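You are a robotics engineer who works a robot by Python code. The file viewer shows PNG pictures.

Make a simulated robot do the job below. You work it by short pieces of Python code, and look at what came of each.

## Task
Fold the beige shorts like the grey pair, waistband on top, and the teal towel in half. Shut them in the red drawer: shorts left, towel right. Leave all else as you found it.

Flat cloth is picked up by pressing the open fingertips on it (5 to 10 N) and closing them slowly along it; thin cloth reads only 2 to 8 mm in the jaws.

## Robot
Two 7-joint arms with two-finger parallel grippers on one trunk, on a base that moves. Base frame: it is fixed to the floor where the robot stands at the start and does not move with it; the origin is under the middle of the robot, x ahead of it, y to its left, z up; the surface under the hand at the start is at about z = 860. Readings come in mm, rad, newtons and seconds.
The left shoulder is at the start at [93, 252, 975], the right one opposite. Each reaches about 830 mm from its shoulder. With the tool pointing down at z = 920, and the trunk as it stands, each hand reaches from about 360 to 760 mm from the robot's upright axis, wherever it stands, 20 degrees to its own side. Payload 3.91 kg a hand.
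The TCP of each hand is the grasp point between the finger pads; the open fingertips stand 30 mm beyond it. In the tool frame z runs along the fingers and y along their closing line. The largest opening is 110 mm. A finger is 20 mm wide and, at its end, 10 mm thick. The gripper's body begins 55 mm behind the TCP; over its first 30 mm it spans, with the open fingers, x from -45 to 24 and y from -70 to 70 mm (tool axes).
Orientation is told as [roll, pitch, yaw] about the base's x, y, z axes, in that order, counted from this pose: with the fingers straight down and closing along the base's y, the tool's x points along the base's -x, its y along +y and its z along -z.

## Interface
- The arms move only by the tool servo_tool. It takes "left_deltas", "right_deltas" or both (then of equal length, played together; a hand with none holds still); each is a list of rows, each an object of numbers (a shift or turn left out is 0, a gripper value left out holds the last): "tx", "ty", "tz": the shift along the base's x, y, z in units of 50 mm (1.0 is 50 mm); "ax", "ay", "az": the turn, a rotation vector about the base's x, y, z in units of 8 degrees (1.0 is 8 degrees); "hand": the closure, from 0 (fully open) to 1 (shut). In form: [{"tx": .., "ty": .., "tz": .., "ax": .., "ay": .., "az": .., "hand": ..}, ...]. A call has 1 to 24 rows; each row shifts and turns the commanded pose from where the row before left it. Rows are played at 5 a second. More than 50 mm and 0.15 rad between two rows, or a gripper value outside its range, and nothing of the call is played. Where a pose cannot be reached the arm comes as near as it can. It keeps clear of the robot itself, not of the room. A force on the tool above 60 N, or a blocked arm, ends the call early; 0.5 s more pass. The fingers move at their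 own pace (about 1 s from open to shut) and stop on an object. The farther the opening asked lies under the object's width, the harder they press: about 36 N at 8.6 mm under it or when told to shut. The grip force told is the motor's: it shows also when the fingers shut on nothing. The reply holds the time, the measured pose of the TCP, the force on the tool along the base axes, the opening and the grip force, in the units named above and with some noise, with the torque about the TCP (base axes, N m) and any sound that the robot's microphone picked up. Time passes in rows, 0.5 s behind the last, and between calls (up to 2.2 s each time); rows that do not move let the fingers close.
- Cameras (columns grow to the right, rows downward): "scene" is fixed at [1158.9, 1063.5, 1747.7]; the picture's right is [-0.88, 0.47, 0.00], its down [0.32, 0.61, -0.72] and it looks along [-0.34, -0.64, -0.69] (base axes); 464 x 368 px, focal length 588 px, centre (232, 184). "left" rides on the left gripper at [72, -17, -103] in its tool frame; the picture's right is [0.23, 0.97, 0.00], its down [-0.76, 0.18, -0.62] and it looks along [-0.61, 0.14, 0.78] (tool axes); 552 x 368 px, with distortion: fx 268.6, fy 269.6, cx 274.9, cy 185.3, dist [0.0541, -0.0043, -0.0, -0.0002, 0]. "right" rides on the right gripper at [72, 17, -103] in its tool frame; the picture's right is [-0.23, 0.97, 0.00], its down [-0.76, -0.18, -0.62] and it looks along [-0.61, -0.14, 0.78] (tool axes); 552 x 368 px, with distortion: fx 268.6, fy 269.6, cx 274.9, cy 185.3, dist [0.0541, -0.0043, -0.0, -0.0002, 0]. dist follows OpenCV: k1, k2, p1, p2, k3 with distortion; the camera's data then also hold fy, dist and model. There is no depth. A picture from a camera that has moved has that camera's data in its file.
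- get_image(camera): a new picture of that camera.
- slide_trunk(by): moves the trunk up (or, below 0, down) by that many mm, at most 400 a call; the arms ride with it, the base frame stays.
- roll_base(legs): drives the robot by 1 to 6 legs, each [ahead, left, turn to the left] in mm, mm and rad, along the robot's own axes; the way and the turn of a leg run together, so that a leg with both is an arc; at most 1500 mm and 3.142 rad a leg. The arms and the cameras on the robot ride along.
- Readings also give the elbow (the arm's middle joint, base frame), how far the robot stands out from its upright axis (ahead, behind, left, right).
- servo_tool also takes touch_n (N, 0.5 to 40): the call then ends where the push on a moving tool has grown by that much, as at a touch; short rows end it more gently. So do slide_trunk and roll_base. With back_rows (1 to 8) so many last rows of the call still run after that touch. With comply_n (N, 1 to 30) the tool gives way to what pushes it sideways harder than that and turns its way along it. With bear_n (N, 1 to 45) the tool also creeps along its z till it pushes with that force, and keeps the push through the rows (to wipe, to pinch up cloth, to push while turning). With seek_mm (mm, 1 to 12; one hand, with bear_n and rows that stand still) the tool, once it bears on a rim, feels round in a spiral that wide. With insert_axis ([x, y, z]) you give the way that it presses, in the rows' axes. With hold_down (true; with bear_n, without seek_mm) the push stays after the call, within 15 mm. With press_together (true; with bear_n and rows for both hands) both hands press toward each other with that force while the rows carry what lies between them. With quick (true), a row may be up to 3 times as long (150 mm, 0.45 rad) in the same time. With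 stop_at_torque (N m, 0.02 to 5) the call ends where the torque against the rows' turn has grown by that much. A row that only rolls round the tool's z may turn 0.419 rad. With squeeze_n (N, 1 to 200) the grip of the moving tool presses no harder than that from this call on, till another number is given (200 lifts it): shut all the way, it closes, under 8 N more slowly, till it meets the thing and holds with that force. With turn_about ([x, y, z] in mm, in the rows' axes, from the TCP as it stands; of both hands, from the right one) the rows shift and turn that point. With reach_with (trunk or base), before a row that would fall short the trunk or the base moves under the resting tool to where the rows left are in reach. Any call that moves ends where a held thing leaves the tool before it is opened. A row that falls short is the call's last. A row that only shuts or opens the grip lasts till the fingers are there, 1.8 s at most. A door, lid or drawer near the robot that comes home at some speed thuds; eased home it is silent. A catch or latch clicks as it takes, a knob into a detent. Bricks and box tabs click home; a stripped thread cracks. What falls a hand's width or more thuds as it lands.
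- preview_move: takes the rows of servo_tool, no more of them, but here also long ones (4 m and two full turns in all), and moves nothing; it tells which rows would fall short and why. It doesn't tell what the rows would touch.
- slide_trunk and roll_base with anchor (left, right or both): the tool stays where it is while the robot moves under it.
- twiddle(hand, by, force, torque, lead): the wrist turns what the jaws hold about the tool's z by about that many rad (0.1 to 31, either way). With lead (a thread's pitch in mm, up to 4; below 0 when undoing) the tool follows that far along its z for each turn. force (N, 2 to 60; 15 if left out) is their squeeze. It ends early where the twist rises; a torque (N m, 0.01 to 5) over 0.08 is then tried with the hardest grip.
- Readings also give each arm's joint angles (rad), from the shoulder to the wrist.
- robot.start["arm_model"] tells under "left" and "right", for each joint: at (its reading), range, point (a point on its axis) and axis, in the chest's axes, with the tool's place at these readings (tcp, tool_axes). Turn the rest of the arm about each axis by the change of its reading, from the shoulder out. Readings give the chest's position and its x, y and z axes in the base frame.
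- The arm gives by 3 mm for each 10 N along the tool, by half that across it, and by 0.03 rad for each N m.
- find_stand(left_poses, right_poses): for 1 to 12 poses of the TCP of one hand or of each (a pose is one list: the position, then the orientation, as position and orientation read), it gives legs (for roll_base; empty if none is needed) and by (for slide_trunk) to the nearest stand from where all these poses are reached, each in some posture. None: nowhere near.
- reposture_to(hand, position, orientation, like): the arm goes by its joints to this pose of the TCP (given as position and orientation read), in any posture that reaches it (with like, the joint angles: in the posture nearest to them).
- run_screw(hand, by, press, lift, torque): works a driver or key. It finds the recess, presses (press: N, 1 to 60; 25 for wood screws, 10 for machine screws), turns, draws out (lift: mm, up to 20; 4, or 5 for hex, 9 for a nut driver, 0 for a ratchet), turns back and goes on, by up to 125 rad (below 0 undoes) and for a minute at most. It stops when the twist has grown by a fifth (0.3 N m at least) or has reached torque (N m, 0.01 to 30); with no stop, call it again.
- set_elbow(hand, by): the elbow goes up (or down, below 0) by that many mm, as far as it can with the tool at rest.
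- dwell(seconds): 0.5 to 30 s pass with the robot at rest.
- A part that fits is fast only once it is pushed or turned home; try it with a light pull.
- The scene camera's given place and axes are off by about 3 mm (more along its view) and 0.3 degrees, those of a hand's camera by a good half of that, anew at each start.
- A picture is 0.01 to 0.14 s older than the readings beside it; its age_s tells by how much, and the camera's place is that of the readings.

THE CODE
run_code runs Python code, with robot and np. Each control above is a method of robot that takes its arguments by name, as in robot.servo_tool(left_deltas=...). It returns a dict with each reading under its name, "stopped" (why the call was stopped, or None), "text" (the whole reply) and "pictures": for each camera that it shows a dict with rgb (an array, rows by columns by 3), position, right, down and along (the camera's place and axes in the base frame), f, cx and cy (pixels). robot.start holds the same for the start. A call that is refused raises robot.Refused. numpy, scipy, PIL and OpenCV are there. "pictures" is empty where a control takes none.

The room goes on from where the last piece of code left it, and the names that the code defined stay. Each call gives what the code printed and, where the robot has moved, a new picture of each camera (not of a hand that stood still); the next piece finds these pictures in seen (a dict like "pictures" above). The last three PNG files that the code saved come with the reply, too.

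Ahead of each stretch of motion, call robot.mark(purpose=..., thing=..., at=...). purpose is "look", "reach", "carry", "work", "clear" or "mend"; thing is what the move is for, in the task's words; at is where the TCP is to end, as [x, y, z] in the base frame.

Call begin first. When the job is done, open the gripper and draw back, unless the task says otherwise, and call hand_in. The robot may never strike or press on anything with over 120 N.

Request:
begin()

```text
The code runs in /workdir/runs/start0.
clock: 0.0
left_position: [532.7, 202.7, 901.7]
left_orientation: [-0.007, -0.005, 0.007]
left_ft_force: [0.0, 0.0, 0.0]
left_wrist_torque: [0.0, 0.0, 0.0]
left_width: 110.2
left_finger_force: 0.1
left_joint angles: [2.478, 0.726, -1.573, 1.751, 1.794, -1.696, 1.045]
left_elbow: [353.1, 451.1, 1044.0]
right_position: [404.5, -159.3, 884.7]
right_orientation: [0.002, 0.0, -0.005]
right_ft_force: [0.0, 0.0, 0.0]
right_wrist_torque: [0.0, 0.0, 0.0]
right_width: 110.2
right_finger_force: 0.2
right_joint angles: [2.424, 0.761, -1.456, 2.218, -1.295, 1.681, -1.656]
right_elbow: [347.8, -459.9, 1031.9]
trunk travel left (down, up): [-234.0, 281.0]
robot x, y, heading: [-1.4, -1.7, -0.004]
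stands out: [580.0, 320.0, 520.0, 520.0]
chest position: [77.0, 0.0, 987.0]
chest axes: [[0.7978, 0.0, -0.603], [0.0, 1.0, 0.0], [0.603, 0.0, 0.7978]]
at 0 s; pictures: scene, right, left
```

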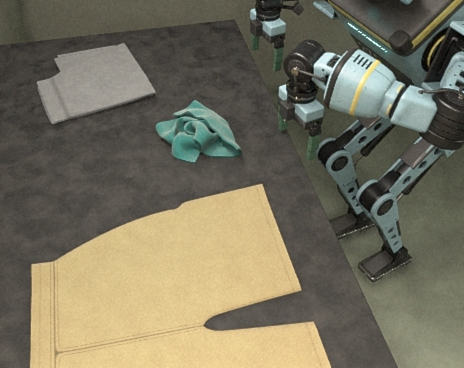

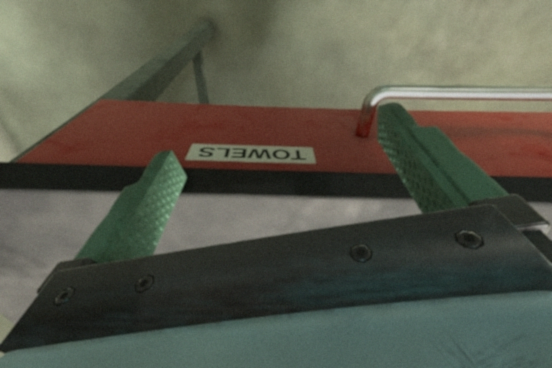

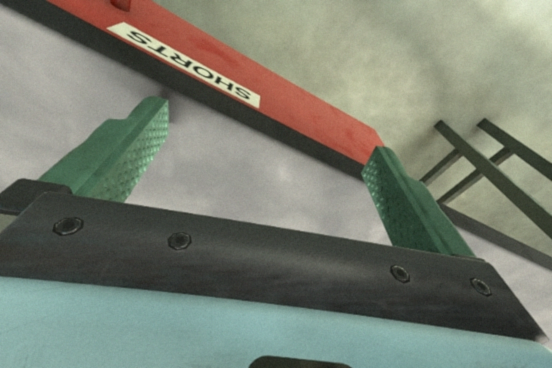

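```python
import cv2, json
from PIL import Image
print(robot.start.keys())
for k,v in robot.start['pictures'].items():
    print(k,{a:(b if a!='rgb' else b.shape) for a,b in v.items()})
print(robot.start['arm_model'])
def save(p,name,s=3,crop=None):
    im=p['rgb'] if isinstance(p,dict) else p
    if crop: im=im[crop[1]:crop[3],crop[0]:crop[2]]
    im=cv2.resize(np.ascontiguousarray(im),None,fx=s,fy=s,interpolation=cv2.INTER_CUBIC)
    Image.fromarray(im).save(name)
S0=robot.start['pictures']['scene']
save(S0,'scene0.png',3)
```

```text
dict_keys(['stopped', 'text', 'clock', 'left_position', 'left_orientation', 'left_ft_force', 'left_wrist_torque', 'left_width', 'left_finger_force', 'left_joint angles', 'left_elbow', 'right_position', 'right_orientation', 'right_ft_force', 'right_wrist_torque', 'right_width', 'right_finger_force', 'right_joint angles', 'right_elbow', 'trunk travel left (down, up)', 'robot x, y, heading', 'stands out', 'chest position', 'chest axes', 'pictures', 'arm_model'])
scene {'position': array([1158.9, 1063.5, 1747.7]), 'right': array([-0.8846,  0.4663,  0.    ]), 'down': array([ 0.3225,  0.6117, -0.7224]), 'along': array([-0.3368, -0.639 , -0.6915]), 'f': 588.1, 'cx': 232.0, 'cy': 184.0, 'age_s': 0.042, 'rgb': (368, 464, 3)}
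right {'position': array([ 331. , -141.9,  989.1]), 'right': array([0.2314, 0.9728, 0.0027]), 'down': array([ 0.76  , -0.1826,  0.6237]), 'along': array([ 0.6072, -0.1423, -0.7817]), 'f': 268.6, 'cx': 274.9, 'cy': 185.3, 'fy': 269.6, 'dist': array([ 0.0541, -0.0043, -0.    , -0.0002,  0.    ]), 'model': 'radial', 'age_s': 0.034, 'rgb': (368, 552, 3)}
left {'position': array([ 460. ,  186.7, 1004.3]), 'right': array([-0.2346,  0.972 , -0.008 ]), 'down': array([0.7565, 0.1878, 0.6265]), 'along': array([ 0.6104,  0.1409, -0.7795]), 'f': 268.6, 'cx': 274.9, 'cy': 185.3, 'fy': 269.6, 'dist': array([ 0.0541, -0.0043, -0.    , -0.0002,  0.    ]), 'model': 'radial', 'age_s': 0.022, 'rgb': (368, 552, 3)}
{'left': {'at': [2.47889, 0.72693, -1.57184, 1.75022, 1.79455, -1.69576, 1.04545], 'range': [[-1.15192, 2.96706], [-0.40143, 2.56563], [-2.56563, 2.56563], [0.03491, 2.51327], [-2.86234, 2.86234], [-2.00713, 2.00713], [-3.00197, 3.00197]], 'point': [[20.0, 182.0, 0.0], [20.0, 252.0, 0.0], [65.9, 318.3, 58.8], [185.3, 450.7, 211.7], [232.6, 382.4, 272.2], [299.7, 204.1, 357.8], [333.1, 203.7, 314.0]], 'axis': [[0.0, -1.0, 0.0], [-0.7883, 0.0, 0.6153], [-0.4598, -0.6646, -0.5891], [0.7879, 0.0008, -0.6159], [-0.3211, 0.8538, -0.4097], [-0.6872, -0.5077, -0.5196], [-0.6066, 0.0073, 0.795]], 'slides': [False, False, False, False, False, False, False], 'tcp': [415.0, 202.7, 206.7], 'tool_axes': [[-0.795, -0.0072, -0.6065], [-0.0013, 0.9999, -0.0102], [0.6066, -0.0073, -0.795]]}, 'right': {'at': [2.42479, 0.76166, -1.45613, 2.21762, -1.29451, 1.6811, -1.65649], 'range': [[-1.15192, 2.96706], [-0.40143, 2.56563], [-2.56563, 2.56563], [0.03491, 2.51327], [-2.86234, 2.86234], [-2.00713, 2.00713], [-3.00197, 3.00197]], 'point': [[20.0, -182.0, 0.0], [20.0, -252.0, 0.0], [67.5, -320.9, 54.5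], [189.1, -460.1, 199.3], [207.5, -366.4, 237.2], [208.3, -159.6, 267.2], [241.5, -159.5, 223.4]], 'axis': [[0.0, -1.0, 0.0], [0.754, 0.0, -0.6569], [0.4754, -0.6902, 0.5456], [-0.8009, -0.0828, 0.593], [0.004, 0.9896, 0.1437], [-0.7945, 0.0904, -0.6005], [0.6031, 0.0022, -0.7977]], 'slides': [False, False, False, False, False, False, False], 'tcp': [322.9, -159.2, 115.7], 'tool_axes': [[-0.7977, 0.0049, -0.6031], [0.0026, 1.0, 0.0047], [0.6031, 0.0022, -0.7977]]}}
at 0 s; pictures: scene0.png
```

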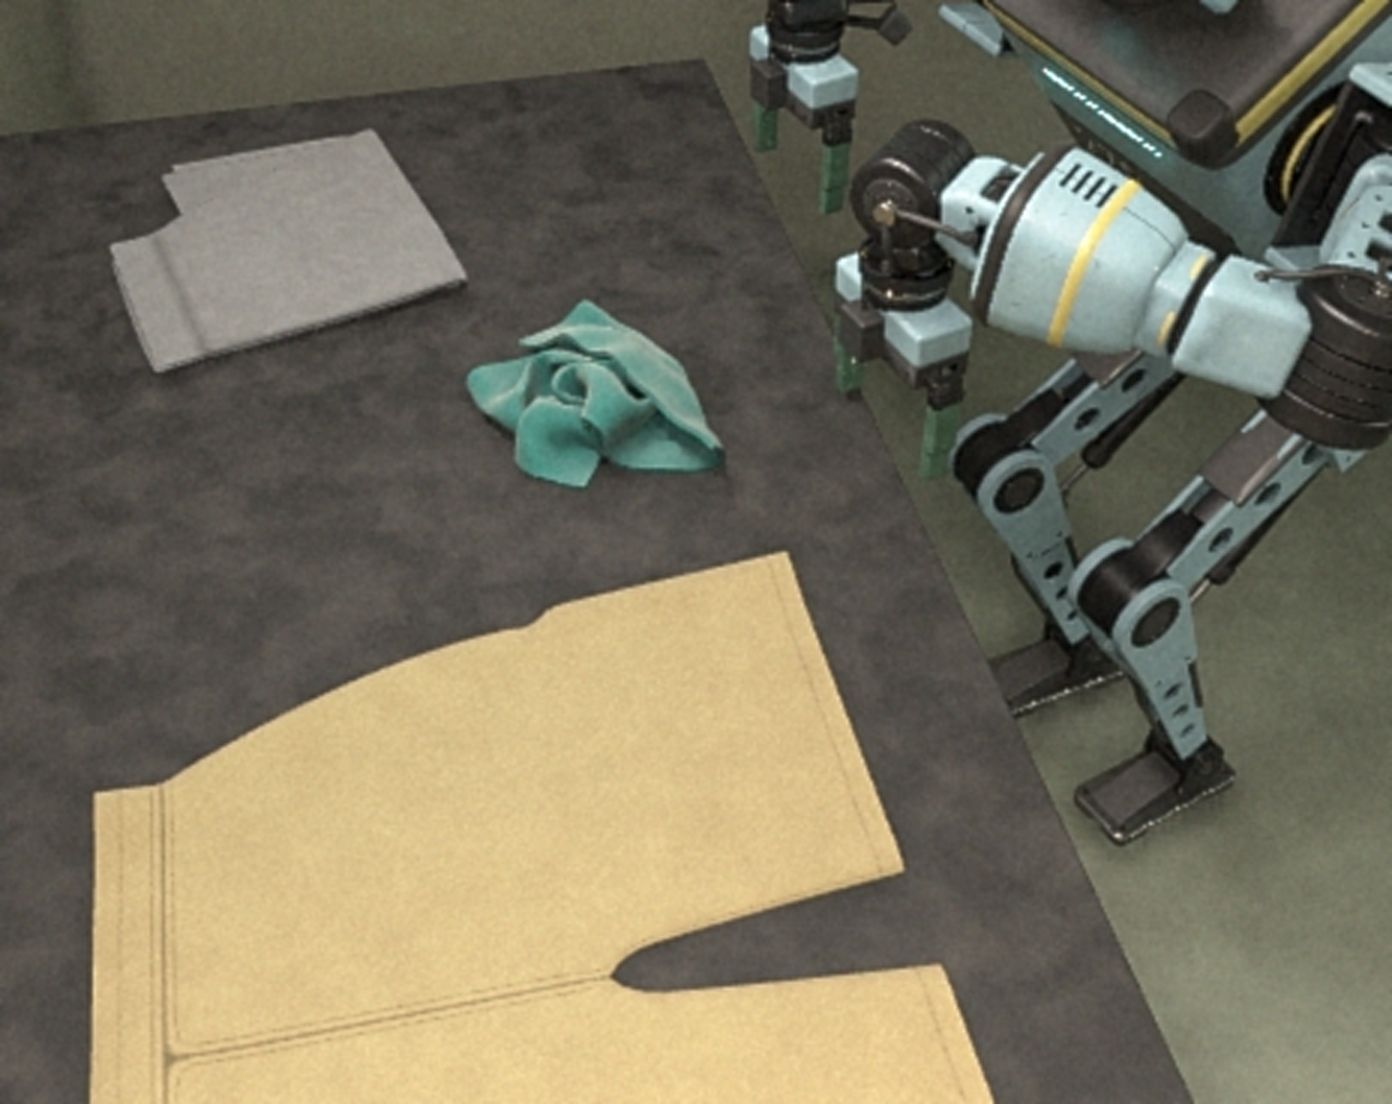

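```python
def grab(cam,n=6):
    ps=[]
    for i in range(n):
        r=robot.get_image(camera=cam)
        p=r['pictures'][cam] if 'pictures' in r else r
        ps.append(p)
    q=dict(ps[-1]); q['rgb']=np.clip(np.mean([p['rgb'].astype(float) for p in ps],0)+.5,0,255).astype(np.uint8)
    return q
def proj(p,P):
    P=np.asarray(P,float); d=P-np.asarray(p['position'])
    x=d@np.asarray(p['right']);y=d@np.asarray(p['down']);z=d@np.asarray(p['along'])
    z=np.where(z<1,np.nan,z)
    x=x/z;y=y/z
    if 'dist' in p:
        k1,k2,p1,p2,k3=p['dist'];r2=x*x+y*y;r2=np.where(r2>4,np.nan,r2)
        g=1+k1*r2+k2*r2*r2+k3*r2**3
        x,y=x*g+2*p1*x*y+p2*(r2+2*x*x),y*g+p1*(r2+2*y*y)+2*p2*x*y
    return np.stack([p['f']*x+p['cx'],p.get('fy',p['f'])*y+p['cy']],-1)
def ray(p,u,v):
    if 'dist' in p:
        K=np.array([[p['f'],0,p['cx']],[0,p['fy'],p['cy']],[0,0,1.]])
        x,y=cv2.undistortPoints(np.array([[[u,v]]],float),K,np.asarray(p['dist'],float))[0,0]
    else: x=(u-p['cx'])/p['f'];y=(v-p['cy'])/p['f']
    d=x*np.asarray(p['right'])+y*np.asarray(p['down'])+np.asarray(p['along'])
    return d/np.linalg.norm(d)
def hit(p,u,v,z=860,ax=2):
    d=ray(p,u,v);o=np.asarray(p['position']);return o+d*(z-o[ax])/d[ax]
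def ortho(p,name,x0,x1,y0,y1,z=860,s=1.,grid=50,gain=1.,pts=()):
    # picture: up = +x, left = +y
    xs=np.arange(x1,x0,-1/s);ys=np.arange(y1,y0,-1/s)
    X,Y=np.meshgrid(xs,ys,indexing='ij')
    uv=np.nan_to_num(proj(p,np.stack([X,Y,np.full_like(X,z)],-1)),nan=-10).astype(np.float32)
    im=cv2.remap(np.ascontiguousarray(p['rgb']),uv[...,0],uv[...,1],cv2.INTER_CUBIC)
    im=np.clip(im*gain,0,255).astype(np.uint8)
    raw=im.copy()
    if grid:
        ov=im.copy()
        for x in np.arange(np.ceil(x0/grid)*grid,x1,grid):
            r=int(round((x1-x)*s));cv2.line(ov,(0,r),(im.shape[1],r),(255,255,255),1)
        for y in np.arange(np.ceil(y0/grid)*grid,y1,grid):
            c=int(round((y1-y)*s));cv2.line(ov,(c,0),(c,im.shape[0]),(255,255,255),1)
        im=cv2.addWeighted(ov,.22,im,.78,0)
        for x in np.arange(np.ceil(x0/grid)*grid,x1,grid):
            cv2.putText(im,str(int(x)),(2,int((x1-x)*s)-2),0,.4,(255,255,0),1)
        for y in np.arange(np.ceil(y0/grid)*grid,y1,grid):
            cv2.putText(im,str(int(y)),(int((y1-y)*s)+2,12),0,.4,(255,255,0),1)
    for q in pts: cv2.circle(im,(int((y1-q[1])*s),int((x1-q[0])*s)),4,(255,0,0),1)
    if name: Image.fromarray(im).save(name)
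    return raw
r=robot.get_image(camera='scene');print(r.keys())
S0=grab('scene',10)
ortho(S0,'o.png',400,1250,-600,850,s=1.0)
save(S0,'grey.png',8,(25,30,175,135))
save(S0,'towel.png',9,(145,90,255,170))
```

```text
dict_keys(['stopped', 'text', 'taken', 'pictures'])
at 0 s; pictures: o.png, grey.png, towel.png
```

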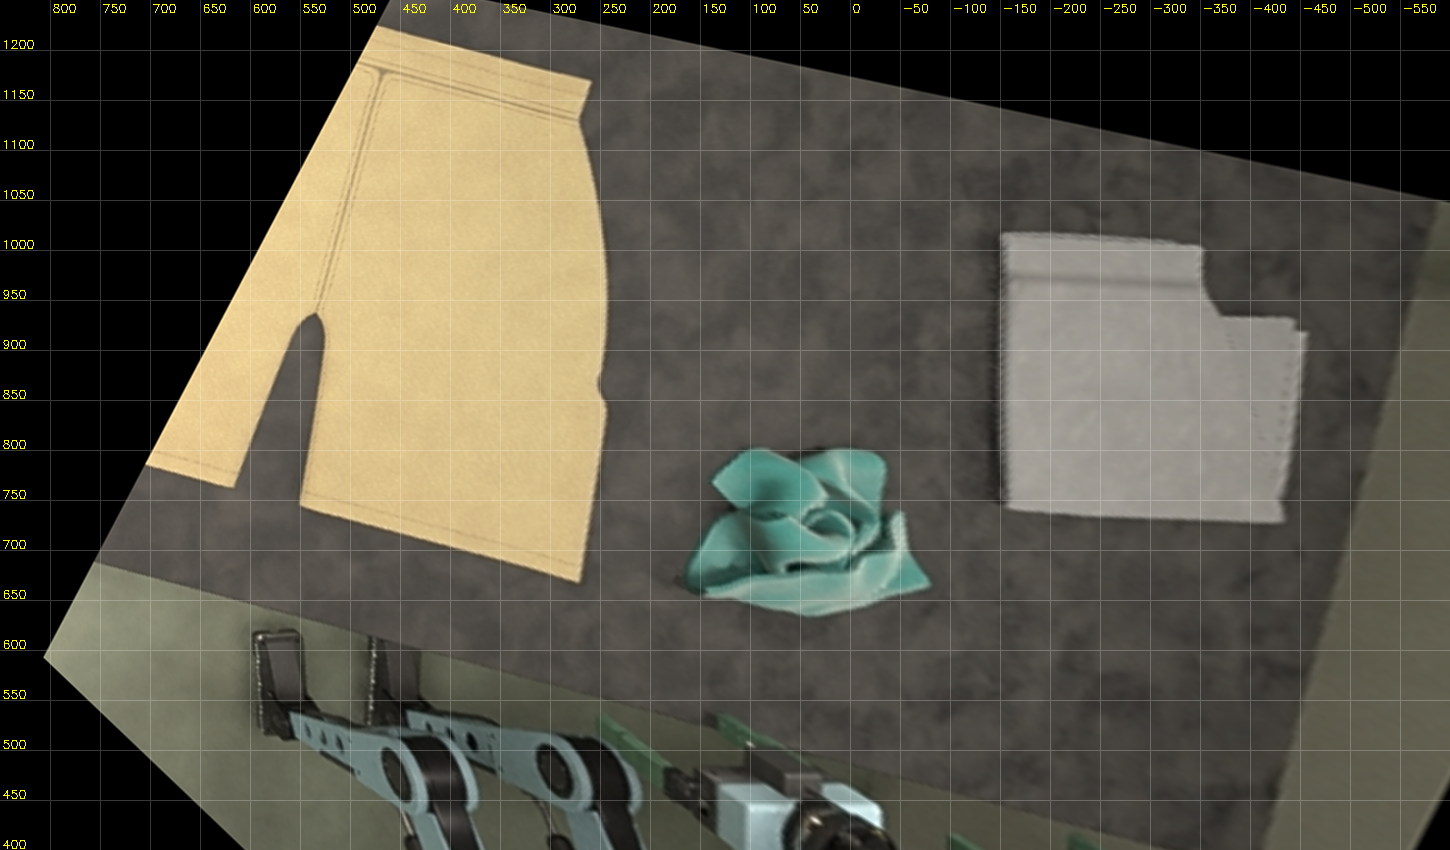

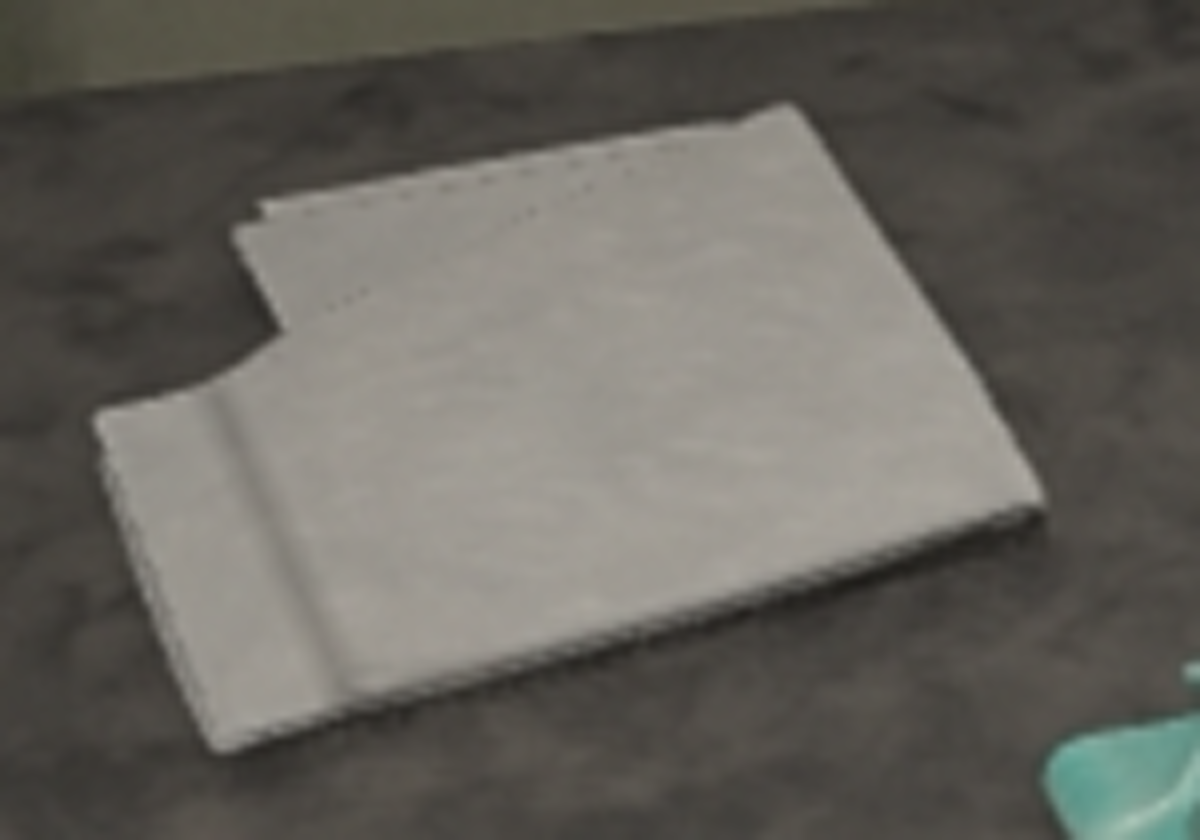

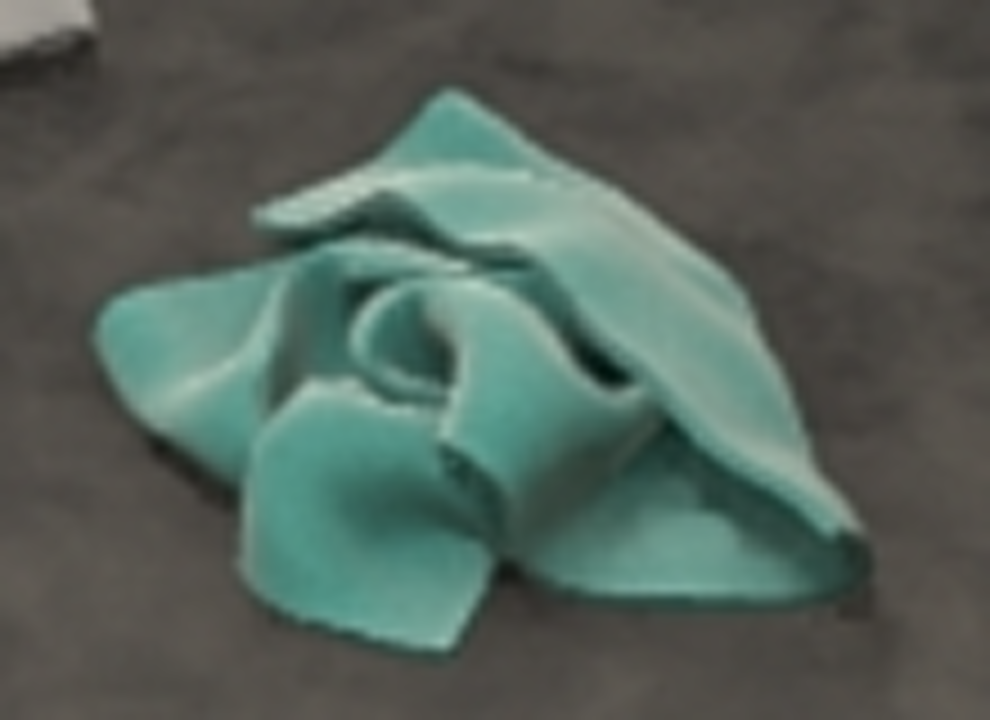

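```python
import time
L0=grab('left',6);R0=grab('right',6)
save(L0,'l.png',2.5);save(R0,'r.png',2.5)
for z in (850,860,870):
    a=hit(S0,706/3-.33,60/3-.33,z);b=hit(S0,1192/3-.33,1103/3-.33,z);c=hit(S0,0,135/3,z)
    print(z,a,b,c,np.degrees(np.arctan2(b[0]-a[0],b[1]-a[1])))
    print('  L',hit(L0,20,18,z),hit(L0,365,172,z),' R',hit(R0,10,188,z),hit(R0,420,196,z))
print([m for m in dir(robot) if not m.startswith('_')])
```

```text
850 [ 367.92268989 -417.03005821  850.        ] [684.4881322  752.60520695 850.        ] [1048.47498182 -604.35998014  850.        ] 15.144448161139843
  L [510.99693131  72.76323297 850.        ] [553.97173557 273.22428705 850.        ]  R [ 401.80626284 -331.68482967  850.        ] [470.87994638 -74.09795593 850.        ]
860 [ 376.73384406 -400.53757677  860.        ] [689.77288064 756.06844403 860.        ] [1049.70507003 -585.78072225  860.        ] 15.144448161139847
  L [507.69188067  80.14733972 860.        ] [547.88153884 267.61675063 860.        ]  R [ 396.71594919 -318.04106046  860.        ] [460.82387547 -78.97229411 860.        ]
870 [ 385.54499824 -384.04509534  870.        ] [695.05762909 759.53168112 870.        ] [1050.93515823 -567.20146437  870.        ] 15.144448161139843
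  L [504.38683004  87.53144646 870.        ] [541.79134211 262.0092142  870.        ]  R [ 391.62563554 -304.39729125  870.        ] [450.76780456 -83.84663229 870.        ]
['Refused', 'start']
at 0 s; pictures: l.png, r.png
```

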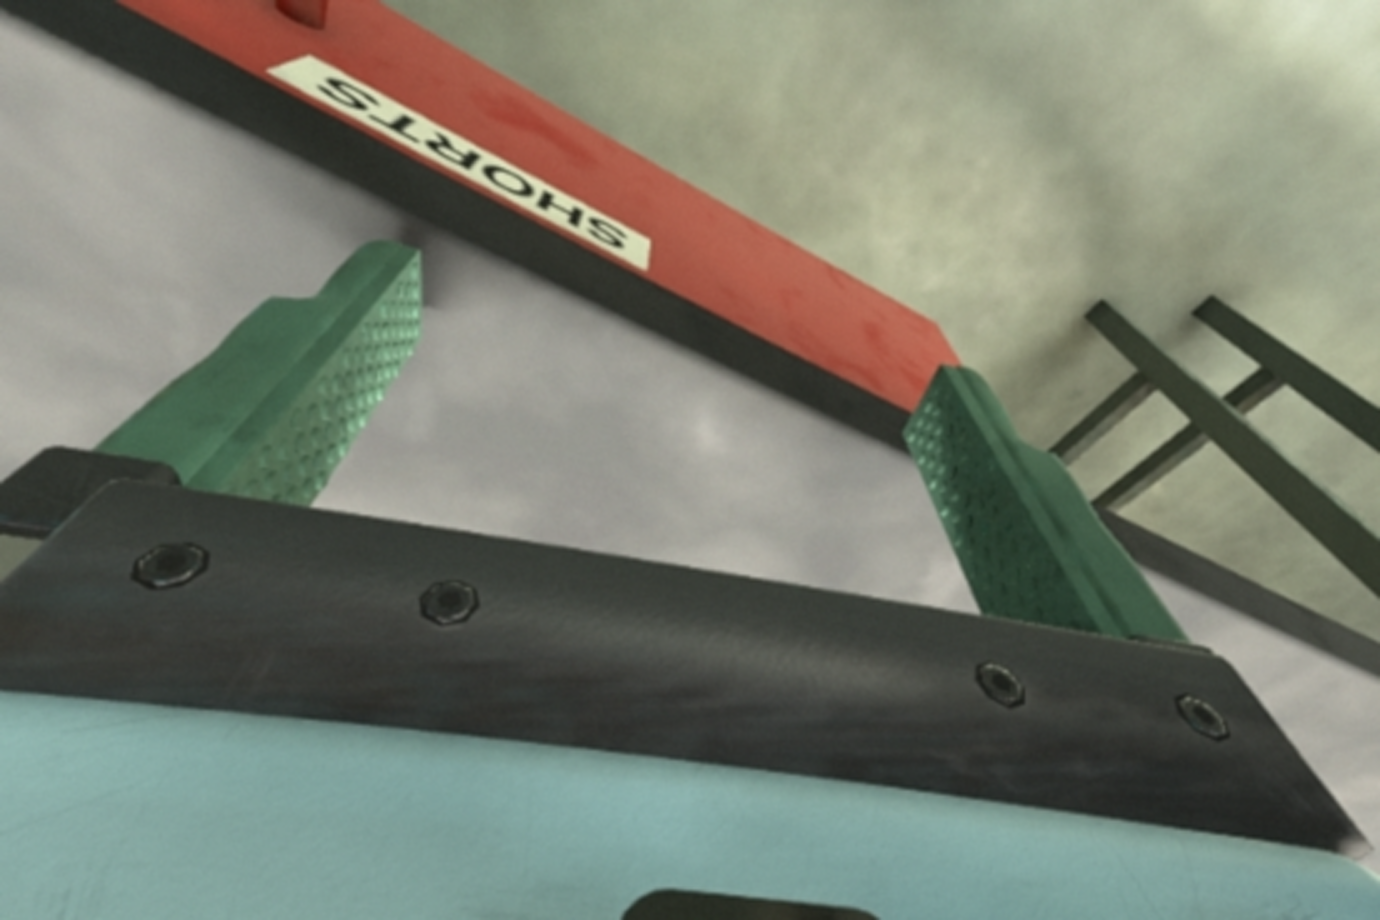

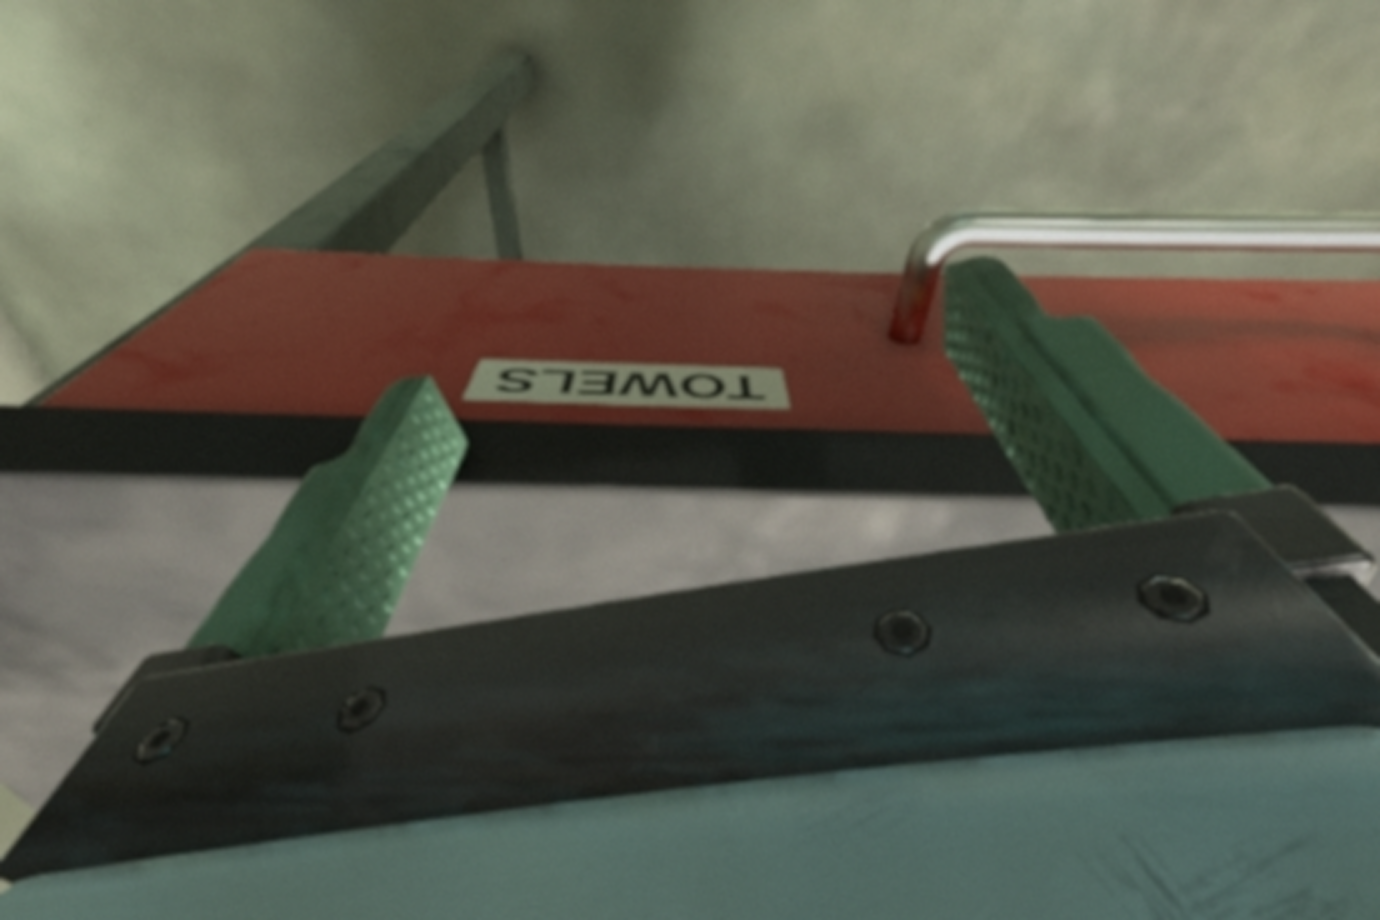

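```python
from scipy.spatial.transform import Rotation as Rot
TH=np.radians(-15.1)
U=np.array([np.cos(TH),np.sin(TH),0]);V=np.array([-np.sin(TH),np.cos(TH),0]);Z=np.array([0,0,1.])
M=np.stack([U,V,Z],1)
def B(u,v,z): return M@np.array([u,v,z],float)
def T(P): return np.asarray(P,float)@M
def hitu(p,a,b,u):
    d=T(ray(p,a,b));o=T(p['position']);return o+d*(u-o[0])/d[0]
np.set_printoptions(precision=1,suppress=True)
def k(a,s=2.5): return (a+.5)/s-.5
for u in (466,475,490):
  print('u',u)
  for n,p,a,b in [('R botcorner',R0,250,250),('R topvis',R0,40,405),('R edge bottom',R0,700,425),('R handle foot',R0,905,335),('label',R0,465,400),('label',R0,790,408),('label',R0,480,360),('L botcorner',L0,935,322),('L foot',L0,303,15),('label',L0,268,70),('label',L0,648,268),('label',L0,650,238)]:
    print('  ',n,hitu(p,k(a),k(b),u))
print('handle bar',[hitu(R0,k(1100),k(232),u) for u in (420,430,440,450)])
print('leg foot',T(hit(R0,k(515),k(60),0)), 'L things',T(hit(L0,k(1095),k(308),0)),T(hit(L0,k(1205),k(303),0)))
for n,(x,y) in dict(waistR=(1168,258),wb=(1130,270),seamtop=(1180,468),crotch=(937,535),hemRout=(668,270),hemRin=(745,550),hemLin=(762,615),notch=(862,252),greyWl=(1017,-150),greyWr=(1003,-353),greyFl=(742,-155),greyFr=(728,-433),greyhem=(930,-445),towel=(720,40)).items(): print(n,T([x,y,860]))
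def orthoT(p,name,u0,u1,v0,v1,z=860,**kw):
    q=dict(p)
    for a in('position','right','down','along'): q[a]=T(p[a])
    return ortho(q,name,u0,u1,v0,v1,z,**kw)
orthoT(S0,'o.png',440,1200,-320,1130,s=1.0);
```

```text
u 466
   R botcorner [ 466.  -220.5  722.3]
   R topvis [ 466.  -219.9  832.7]
   R edge bottom [466.  -43.7 834.1]
   R handle foot [466.   28.6 777.5]
   label [ 466.  -111.6  824.5]
   label [466.  -17.1 824.5]
   label [ 466.  -112.7  801.6]
   L botcorner [466.  460.5 730.9]
   L foot [466.  219.7 785.8]
   label [466.  231.  830.4]
   label [466.  324.6 827.9]
   label [466.  324.  806.7]
u 475
   R botcorner [ 475.  -234.4  700.4]
   R topvis [ 475.  -233.9  819.9]
   R edge bottom [475.  -43.1 821.4]
   R handle foot [475.   35.1 760.1]
   label [ 475.  -116.6  810.9]
   label [475.  -14.3 811. ]
   label [ 475.  -117.8  786.2]
   L botcorner [475. 481. 696.]
   L foot [475.  209.5 757.9]
   label [475.  222.1 808.2]
   label [475.  327.8 805.3]
   label [475.  327.1 781.4]
u 490
   R botcorner [ 490.  -257.7  663.8]
   R topvis [ 490.  -257.   798.4]
   R edge bottom [490.  -42.1 800.1]
   R handle foot [490.   46.  731.1]
   label [ 490.  -125.   788.4]
   label [490.   -9.7 788.4]
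   label [ 490.  -126.3  760.5]
   L botcorner [490.  515.1 637.8]
   L foot [490.  192.4 711.4]
   label [490.  207.4 771.2]
   label [490.  333.  767.8]
   label [490.  332.2 739.4]
handle bar [array([420. ,  62.6, 805.9]), array([430. ,  80.4, 777. ]), array([440. ,  98.3, 748.1]), array([450. , 116.2, 719.2])]
leg foot [ 505.  -260.9    0. ] L things [ 518.3 1091.8   -0. ] [ 434.9 1230.9    0. ]
waistR [1060.5  553.4  860. ]
wb [1020.6  555.   860. ]
seamtop [1017.3  759.2  860. ]
crotch [765.3 760.6 860. ]
hemRout [574.6 434.7 860. ]
hemRin [576.  725.1 860. ]
hemLin [575.5 792.3 860. ]
notch [766.6 467.9 860. ]
greyWl [1021.   120.1  860. ]
greyWr [1060.3  -79.5  860. ]
greyFl [756.8  43.6 860. ]
greyFr [ 815.7 -228.4  860. ]
greyhem [1013.8 -187.4  860. ]
towel [684.7 226.2 860. ]
at 0 s; pictures: o.png
```

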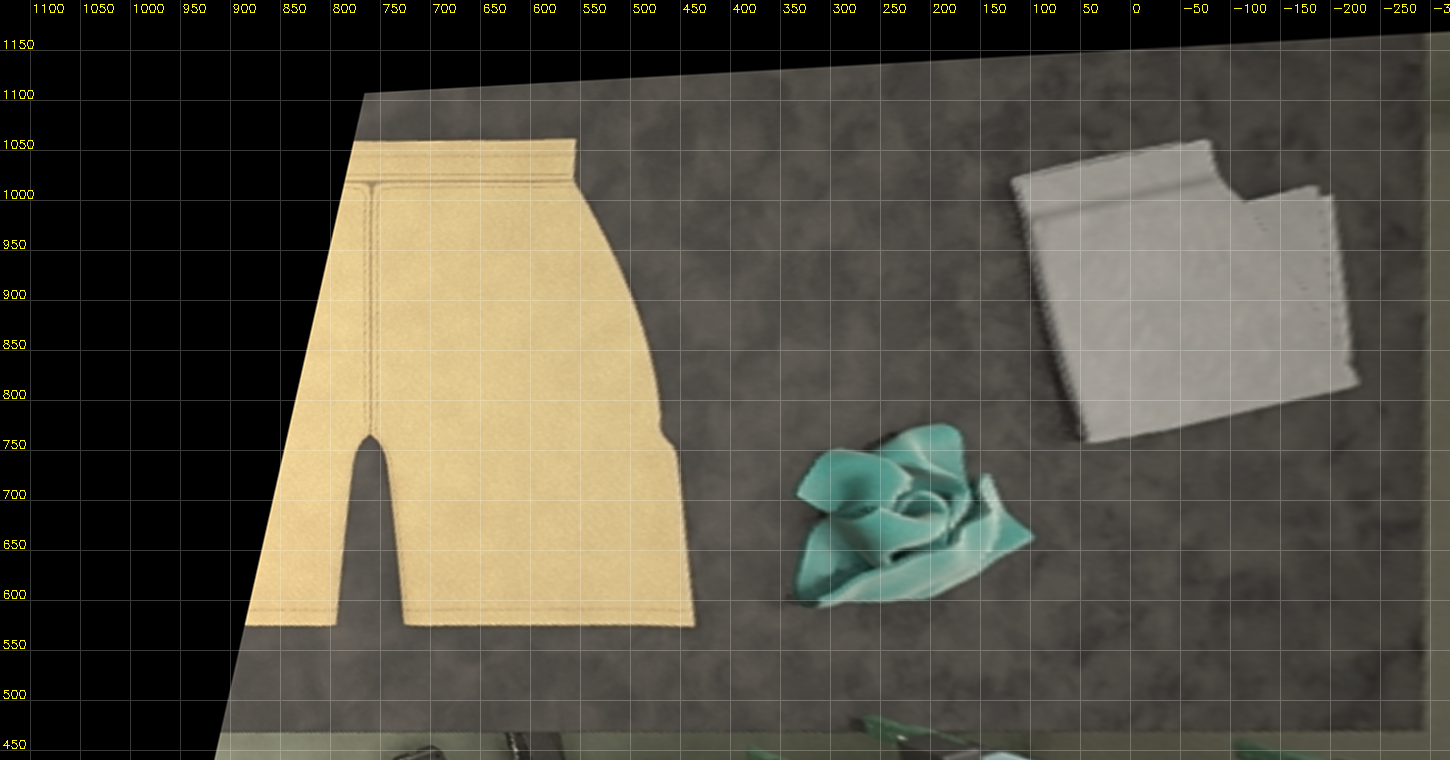

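```python
def k3(a): return (a+.5)/3-.5
for n,a,b,ys in [('kneeL',1150,617,(100,130,160)),('kneeLfront',1075,600,(100,130)),('kneeR',1015,487,(-100,-70,-40)),('chest corner',1215,150,(100,130,160,200)),('chest strip',1100,115,(0,)),('chest low',1110,180,(0,))]:
    print(n,[hit(S0,k3(a),k3(b),y,1) for y in ys])
print('toe L',hit(S0,k3(1080),k3(800),10),hit(S0,k3(1120),k3(838),10),'heel',hit(S0,k3(1232),k3(780),10))
save(S0,'rob.png',6,(240,0,464,200))
def rows_to(dp,n=1): return [dict(tx=dp[0]/50/n,ty=dp[1]/50/n,tz=dp[2]/50/n) for i in range(n)]
r=robot.preview_move(left_deltas=rows_to([400,0,0],16));print(r['text'])
r=robot.preview_move(right_deltas=rows_to([-200,0,10],8));print(r['text'])
yaw=float(TH)
def P6(u,v,z,o=(0,0,0)): return [float(x) for x in B(u,v,z)]+[o[0],o[1],o[2]+yaw]
r=robot.find_stand(left_poses=[P6(1040,950,890)],right_poses=[P6(595,1060,890)]);print(r)
r=robot.find_stand(right_poses=[P6(1040,950,890)],left_poses=[P6(595,1060,890)]);print(r)
r=robot.find_stand(right_poses=[P6(1040,950,890),P6(1040,570,890)],left_poses=[P6(595,1060,890),P6(595,460,890)]);print(r)
```

```text
kneeL [array([ 88.5, 100. , 356.6]), array([121.8, 130. , 399.9]), array([155.2, 160. , 443.2])]
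kneeLfront [array([204.7, 100. , 437.8]), array([234.4, 130. , 478.6])]
kneeR [array([ 135.4, -100. ,  409.7]), array([161.8, -70. , 444.2]), array([188.2, -40. , 478.7])]
chest corner [array([152.8, 100. , 957.3]), array([184.1, 130. , 981.9]), array([ 215.5,  160. , 1006.5]), array([ 257.2,  200. , 1039.4])]
chest strip [array([197.1,   0. , 951.8])]
chest low [array([171.4,   0. , 878.4])]
toe L [98.5 72.3 10. ] [ 90.7 142.4  10. ] heel [-89.5 135.6  10. ]
left hand would fall short: row 8, 9, 10, 11, 12, 13, 14, 15, 16 (row 8: the arm is stretched; short by 9.0 mm and 0.0 rad; no clear posture reaches the last pose from here; it does with the base 300.0 mm ahead and 0.0 to the left; with reach_with the robot looks for a place from which the rows are in reach)
right hand would fall short: row 3, 4, 5, 6, 7, 8 (row 3: the arm would meet the robot's body; short by 6.0 mm and 0.0 rad; no clear posture reaches the last pose from here; it does with the base -100.0 mm ahead and 0.0 to the left and the trunk moved by 150.0; with reach_with the robot looks for a place from which the rows are in reach)
{'stopped': None, 'text': 'legs: None\nby: None', 'legs': None, 'by': None, 'pictures': {}}
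{'stopped': None, 'text': 'legs: None\nby: None', 'legs': None, 'by': None, 'pictures': {}}
{'stopped': None, 'text': 'legs: None\nby: None', 'legs': None, 'by': None, 'pictures': {}}
at 0 s; pictures: scene, rob.png
```

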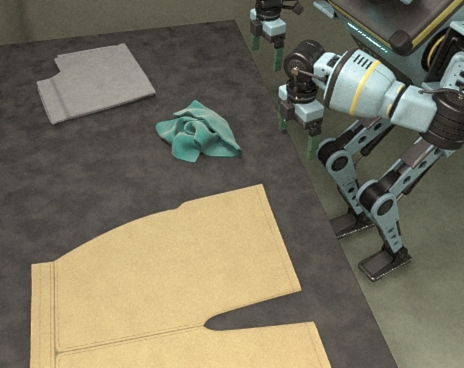

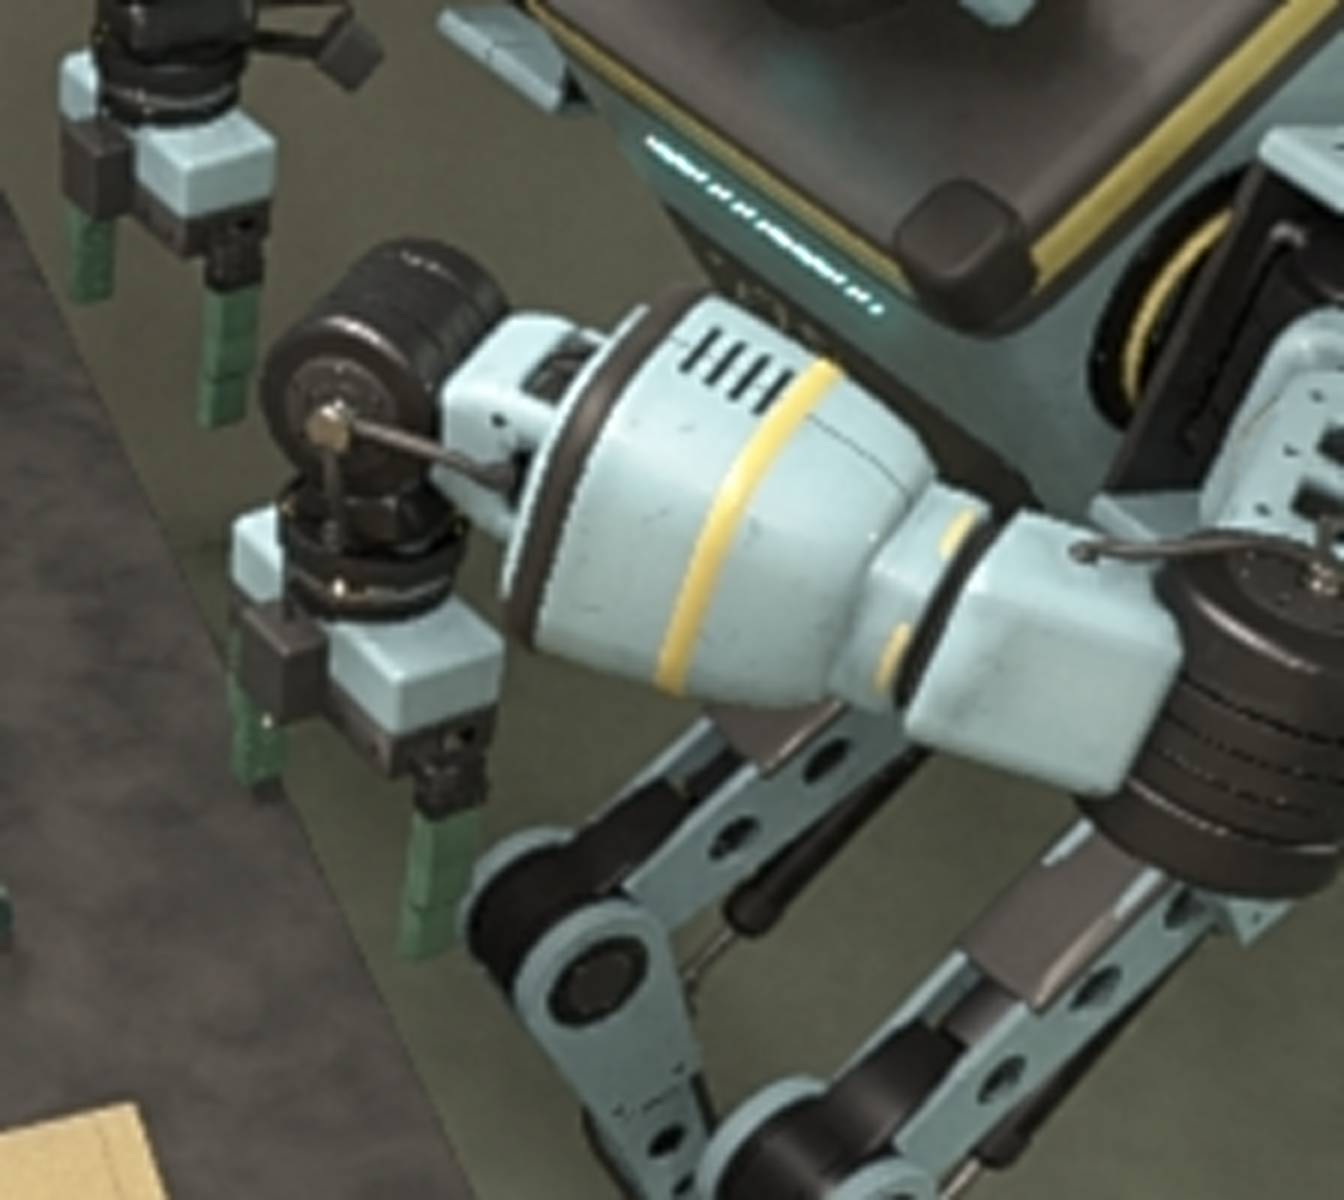

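```python
R0m=np.diag([-1.,1,-1])
def Rof(o): return Rot.from_euler('xyz',o).as_matrix()@R0m
def oof(R): return Rot.from_matrix(R@R0m.T).as_euler('xyz')
def Rt(yaw=0,fwd=0,left=0):
    # table-frame tool orientation: yaw (deg), fingers tilted toward +u by fwd, toward +v by left (applied after yaw)
    return M@Rot.from_rotvec([np.radians(left),0,0]).as_matrix()@Rot.from_rotvec([0,-np.radians(fwd),0]).as_matrix()@Rot.from_rotvec([0,0,np.radians(yaw)]).as_matrix()@R0m
def P6(u,v,z,**kw): return [float(x) for x in B(u,v,z)]+[float(x) for x in oof(Rt(**kw))]
st=robot.start
def standof(r,pose=(-1.4,-1.7,-.004)):
    if r['legs'] is None: return None
    x,y,h=pose
    for a,l,t in r['legs']:
        if abs(t)>1e-6:
            s,c=np.sin(t)/t,(1-np.cos(t))/t
            da,dl=a*s-l*c,a*c+l*s
        else: da,dl=a,l
        x+=da*np.cos(h)-dl*np.sin(h);y+=da*np.sin(h)+dl*np.cos(h);h+=t
    return r['legs'],T([x,y,0])[:2].round(),round(np.degrees(h-TH),1),r['by']
t=time.time()
for u in (900,950,1000,1050,1100):
    print(u,standof(robot.find_stand(left_poses=[P6(u,850,890)],right_poses=[P6(u,600,890)])),time.time()-t)
for f in (30,45):
  print(f,standof(robot.find_stand(right_poses=[P6(1035,945,885,fwd=f)],left_poses=[P6(605,1060,890)])))
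  print(f,standof(robot.find_stand(right_poses=[P6(1035,575,885,fwd=f)],left_poses=[P6(605,460,890)])))
  print(f,standof(robot.find_stand(left_poses=[P6(1035,945,885,fwd=f)],right_poses=[P6(605,1060,890)])))
  print(f,standof(robot.find_stand(left_poses=[P6(1035,575,885,fwd=f)],right_poses=[P6(605,460,890)])))
```

```text
900 ([[525.0, 450.0, 0.0], [0.0, 0.0, -0.262]], array([391., 568.]), np.float64(-0.1), 100.0) 0.19445109367370605
950 ([[600.0, 600.0, 0.0], [0.0, 0.0, -0.262]], array([425., 732.]), np.float64(-0.1), 200.0) 0.361522912979126
1000 ([[600.0, 600.0, 0.0], [0.0, 0.0, -0.262]], array([425., 732.]), np.float64(-0.1), 200.0) 0.5247559547424316
1050 ([[600.0, 600.0, 0.0], [0.0, 0.0, -0.262]], array([425., 732.]), np.float64(-0.1), 200.0) 0.6757614612579346
1100 None 0.8187487125396729
30 ([[450.0, 675.0, 0.0], [0.0, 0.0, 0.524]], array([261., 766.]), np.float64(44.9), 100.0)
30 ([[450.0, 375.0, 0.0], [0.0, 0.0, 0.262]], array([338., 476.]), np.float64(29.9), 200.0)
30 None
30 ([[375.0, 300.0, 0.0], [0.0, 0.0, -0.524]], array([285., 384.]), np.float64(-15.2), 100.0)
45 ([[450.0, 675.0, 0.0], [0.0, 0.0, 0.524]], array([261., 766.]), np.float64(44.9), 100.0)
45 ([[450.0, 375.0, 0.0], [0.0, 0.0, 0.262]], array([338., 476.]), np.float64(29.9), 200.0)
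45 None
45 ([[375.0, 225.0, 0.0], [0.0, 0.0, -0.262]], array([304., 312.]), np.float64(-0.1), 100.0)
at 0 s; pictures: scene
```

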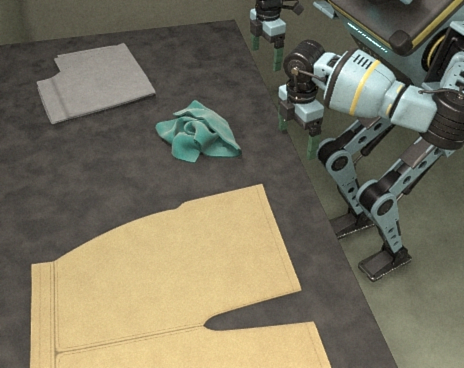

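```python
for u in (800,850,900,950,1000,1050,1080,1100,1150,1200):
    print(u,standof(robot.find_stand(left_poses=[P6(u,250,890)],right_poses=[P6(u,-50,890)])))
for z in (600,700,760):
  for u in (500,700,900):
    print(z,u,standof(robot.find_stand(left_poses=[P6(u,250,z)],right_poses=[P6(u,-50,z)])))
```

```text
800 ([[300.0, 0.0, 0.0]], array([289.,  75.]), np.float64(14.9), 100.0)
850 ([[300.0, 0.0, 0.0], [0.0, 0.0, -0.262]], array([289.,  75.]), np.float64(-0.1), 0.0)
900 ([[375.0, 0.0, 0.0], [0.0, 0.0, -0.262]], array([362.,  94.]), np.float64(-0.1), 100.0)
950 ([[375.0, 0.0, 0.0], [0.0, 0.0, -0.262]], array([362.,  94.]), np.float64(-0.1), 100.0)
1000 ([[450.0, 75.0, 0.0], [0.0, 0.0, -0.262]], array([415., 186.]), np.float64(-0.1), 200.0)
1050 None
1080 None
1100 None
1150 None
1200 None
600 500 ([], array([-1., -2.]), np.float64(14.9), 0.0)
600 700 ([[150.0, 0.0, 0.0]], array([144.,  36.]), np.float64(14.9), -100.0)
600 900 ([[300.0, -75.0, 0.0], [0.0, 0.0, -0.262]], array([308.,   2.]), np.float64(-0.1), 0.0)
700 500 ([], array([-1., -2.]), np.float64(14.9), 0.0)
700 700 ([[150.0, 0.0, 0.0]], array([144.,  36.]), np.float64(14.9), -100.0)
700 900 ([[375.0, 0.0, 0.0], [0.0, 0.0, -0.262]], array([362.,  94.]), np.float64(-0.1), 100.0)
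760 500 ([], array([-1., -2.]), np.float64(14.9), 0.0)
760 700 ([[150.0, -75.0, 0.0]], array([163., -36.]), np.float64(14.9), 0.0)
760 900 ([[375.0, 0.0, 0.0], [0.0, 0.0, -0.262]], array([362.,  94.]), np.float64(-0.1), 100.0)
at 0 s; pictures: scene
```

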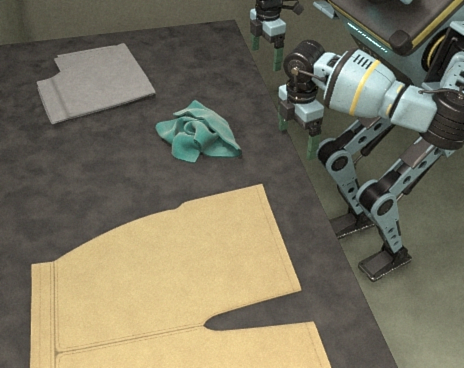

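```python
def show(r,full=False):
    global st
    st=r
    if r.get('stopped'): print('STOPPED:',r['stopped'])
    if full: print(r['text']);return
    x,y,h=r['robot x, y, heading'];print('t',r['clock'],'base',T([x,y,0])[:2],round(np.degrees(h-TH),1),'chest z',r['chest position'][2])
    for s in('left','right'):
        print(' ',s,T(r[s+'_position']),'zdir',np.round(T(Rof(r[s+'_orientation'])[:,2]),2).tolist(),'ydir',np.round(T(Rof(r[s+'_orientation'])[:,1]),2).tolist(),'F',T(r[s+'_ft_force']),'w',r[s+'_width'],'g',r[s+'_finger_force'],'q',r[s+'_joint angles'])
    known=('clock','left_','right_','trunk travel','robot x','stands out','chest')
    for l in r['text'].split('\n'):
        if not l.startswith(known): print('  >',l)
robot.mark(purpose='reach',thing='beige shorts',at=[533,203,1072])
r=robot.slide_trunk(by=170);show(r,True)
```

```text
clock: 2.5
left_position: [532.8, 202.6, 1071.0]
left_orientation: [-0.003, -0.003, 0.007]
left_ft_force: [0.5, 0.0, 0.0]
left_wrist_torque: [-0.01, 0.06, 0.0]
left_width: 110.2
left_finger_force: 0.0
left_joint angles: [1.95, 0.6, -1.08, 1.613, 1.513, -2.011, 0.99]
left_elbow: [352.9, 418.1, 1130.1]
right_position: [404.7, -159.4, 1053.7]
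right_orientation: [0.0, 0.002, -0.005]
right_ft_force: [0.5, 0.1, 0.4]
right_wrist_torque: [-0.02, 0.08, 0.0]
right_width: 110.2
right_finger_force: 0.1
right_joint angles: [1.892, 0.653, -1.063, 2.108, -1.445, 1.99, -1.681]
right_elbow: [343.2, -433.2, 1115.0]
trunk travel left (down, up): [-404.0, 111.0]
robot x, y, heading: [-1.3, -1.7, -0.004]
stands out: [580.0, 290.0, 500.0, 510.0]
chest position: [45.2, 0.2, 1149.1]
chest axes: [[0.8952, 0.0, -0.4456], [0.0, 1.0, -0.0001], [0.4456, 0.0001, 0.8952]]
at 3 s; pictures: scene, right, left
```

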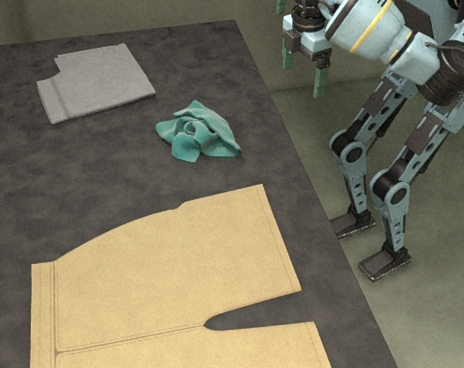

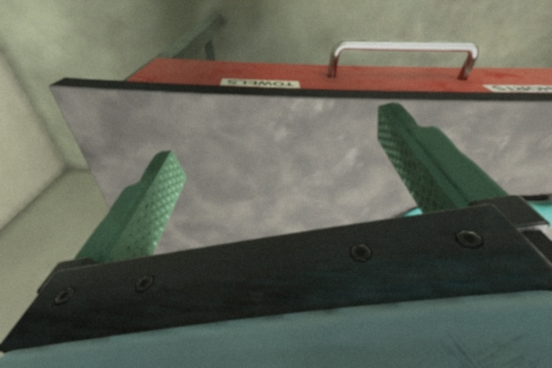

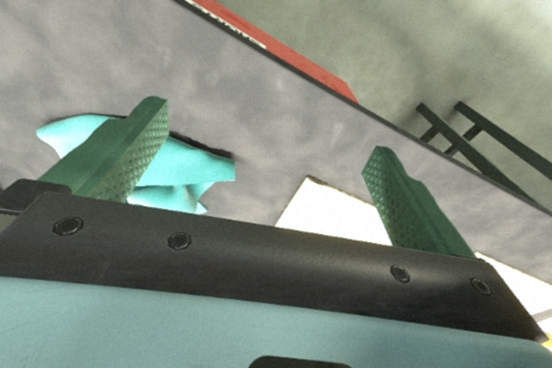

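```python
L1=grab('left',6);R1=grab('right',6);S1=grab('scene',6)
save(L1,'l.png',2.5);save(R1,'r.png',2.5);save(S1,'s.png',4,(250,0,464,300))
```

```text
at 3 s; pictures: l.png, r.png, s.png
```

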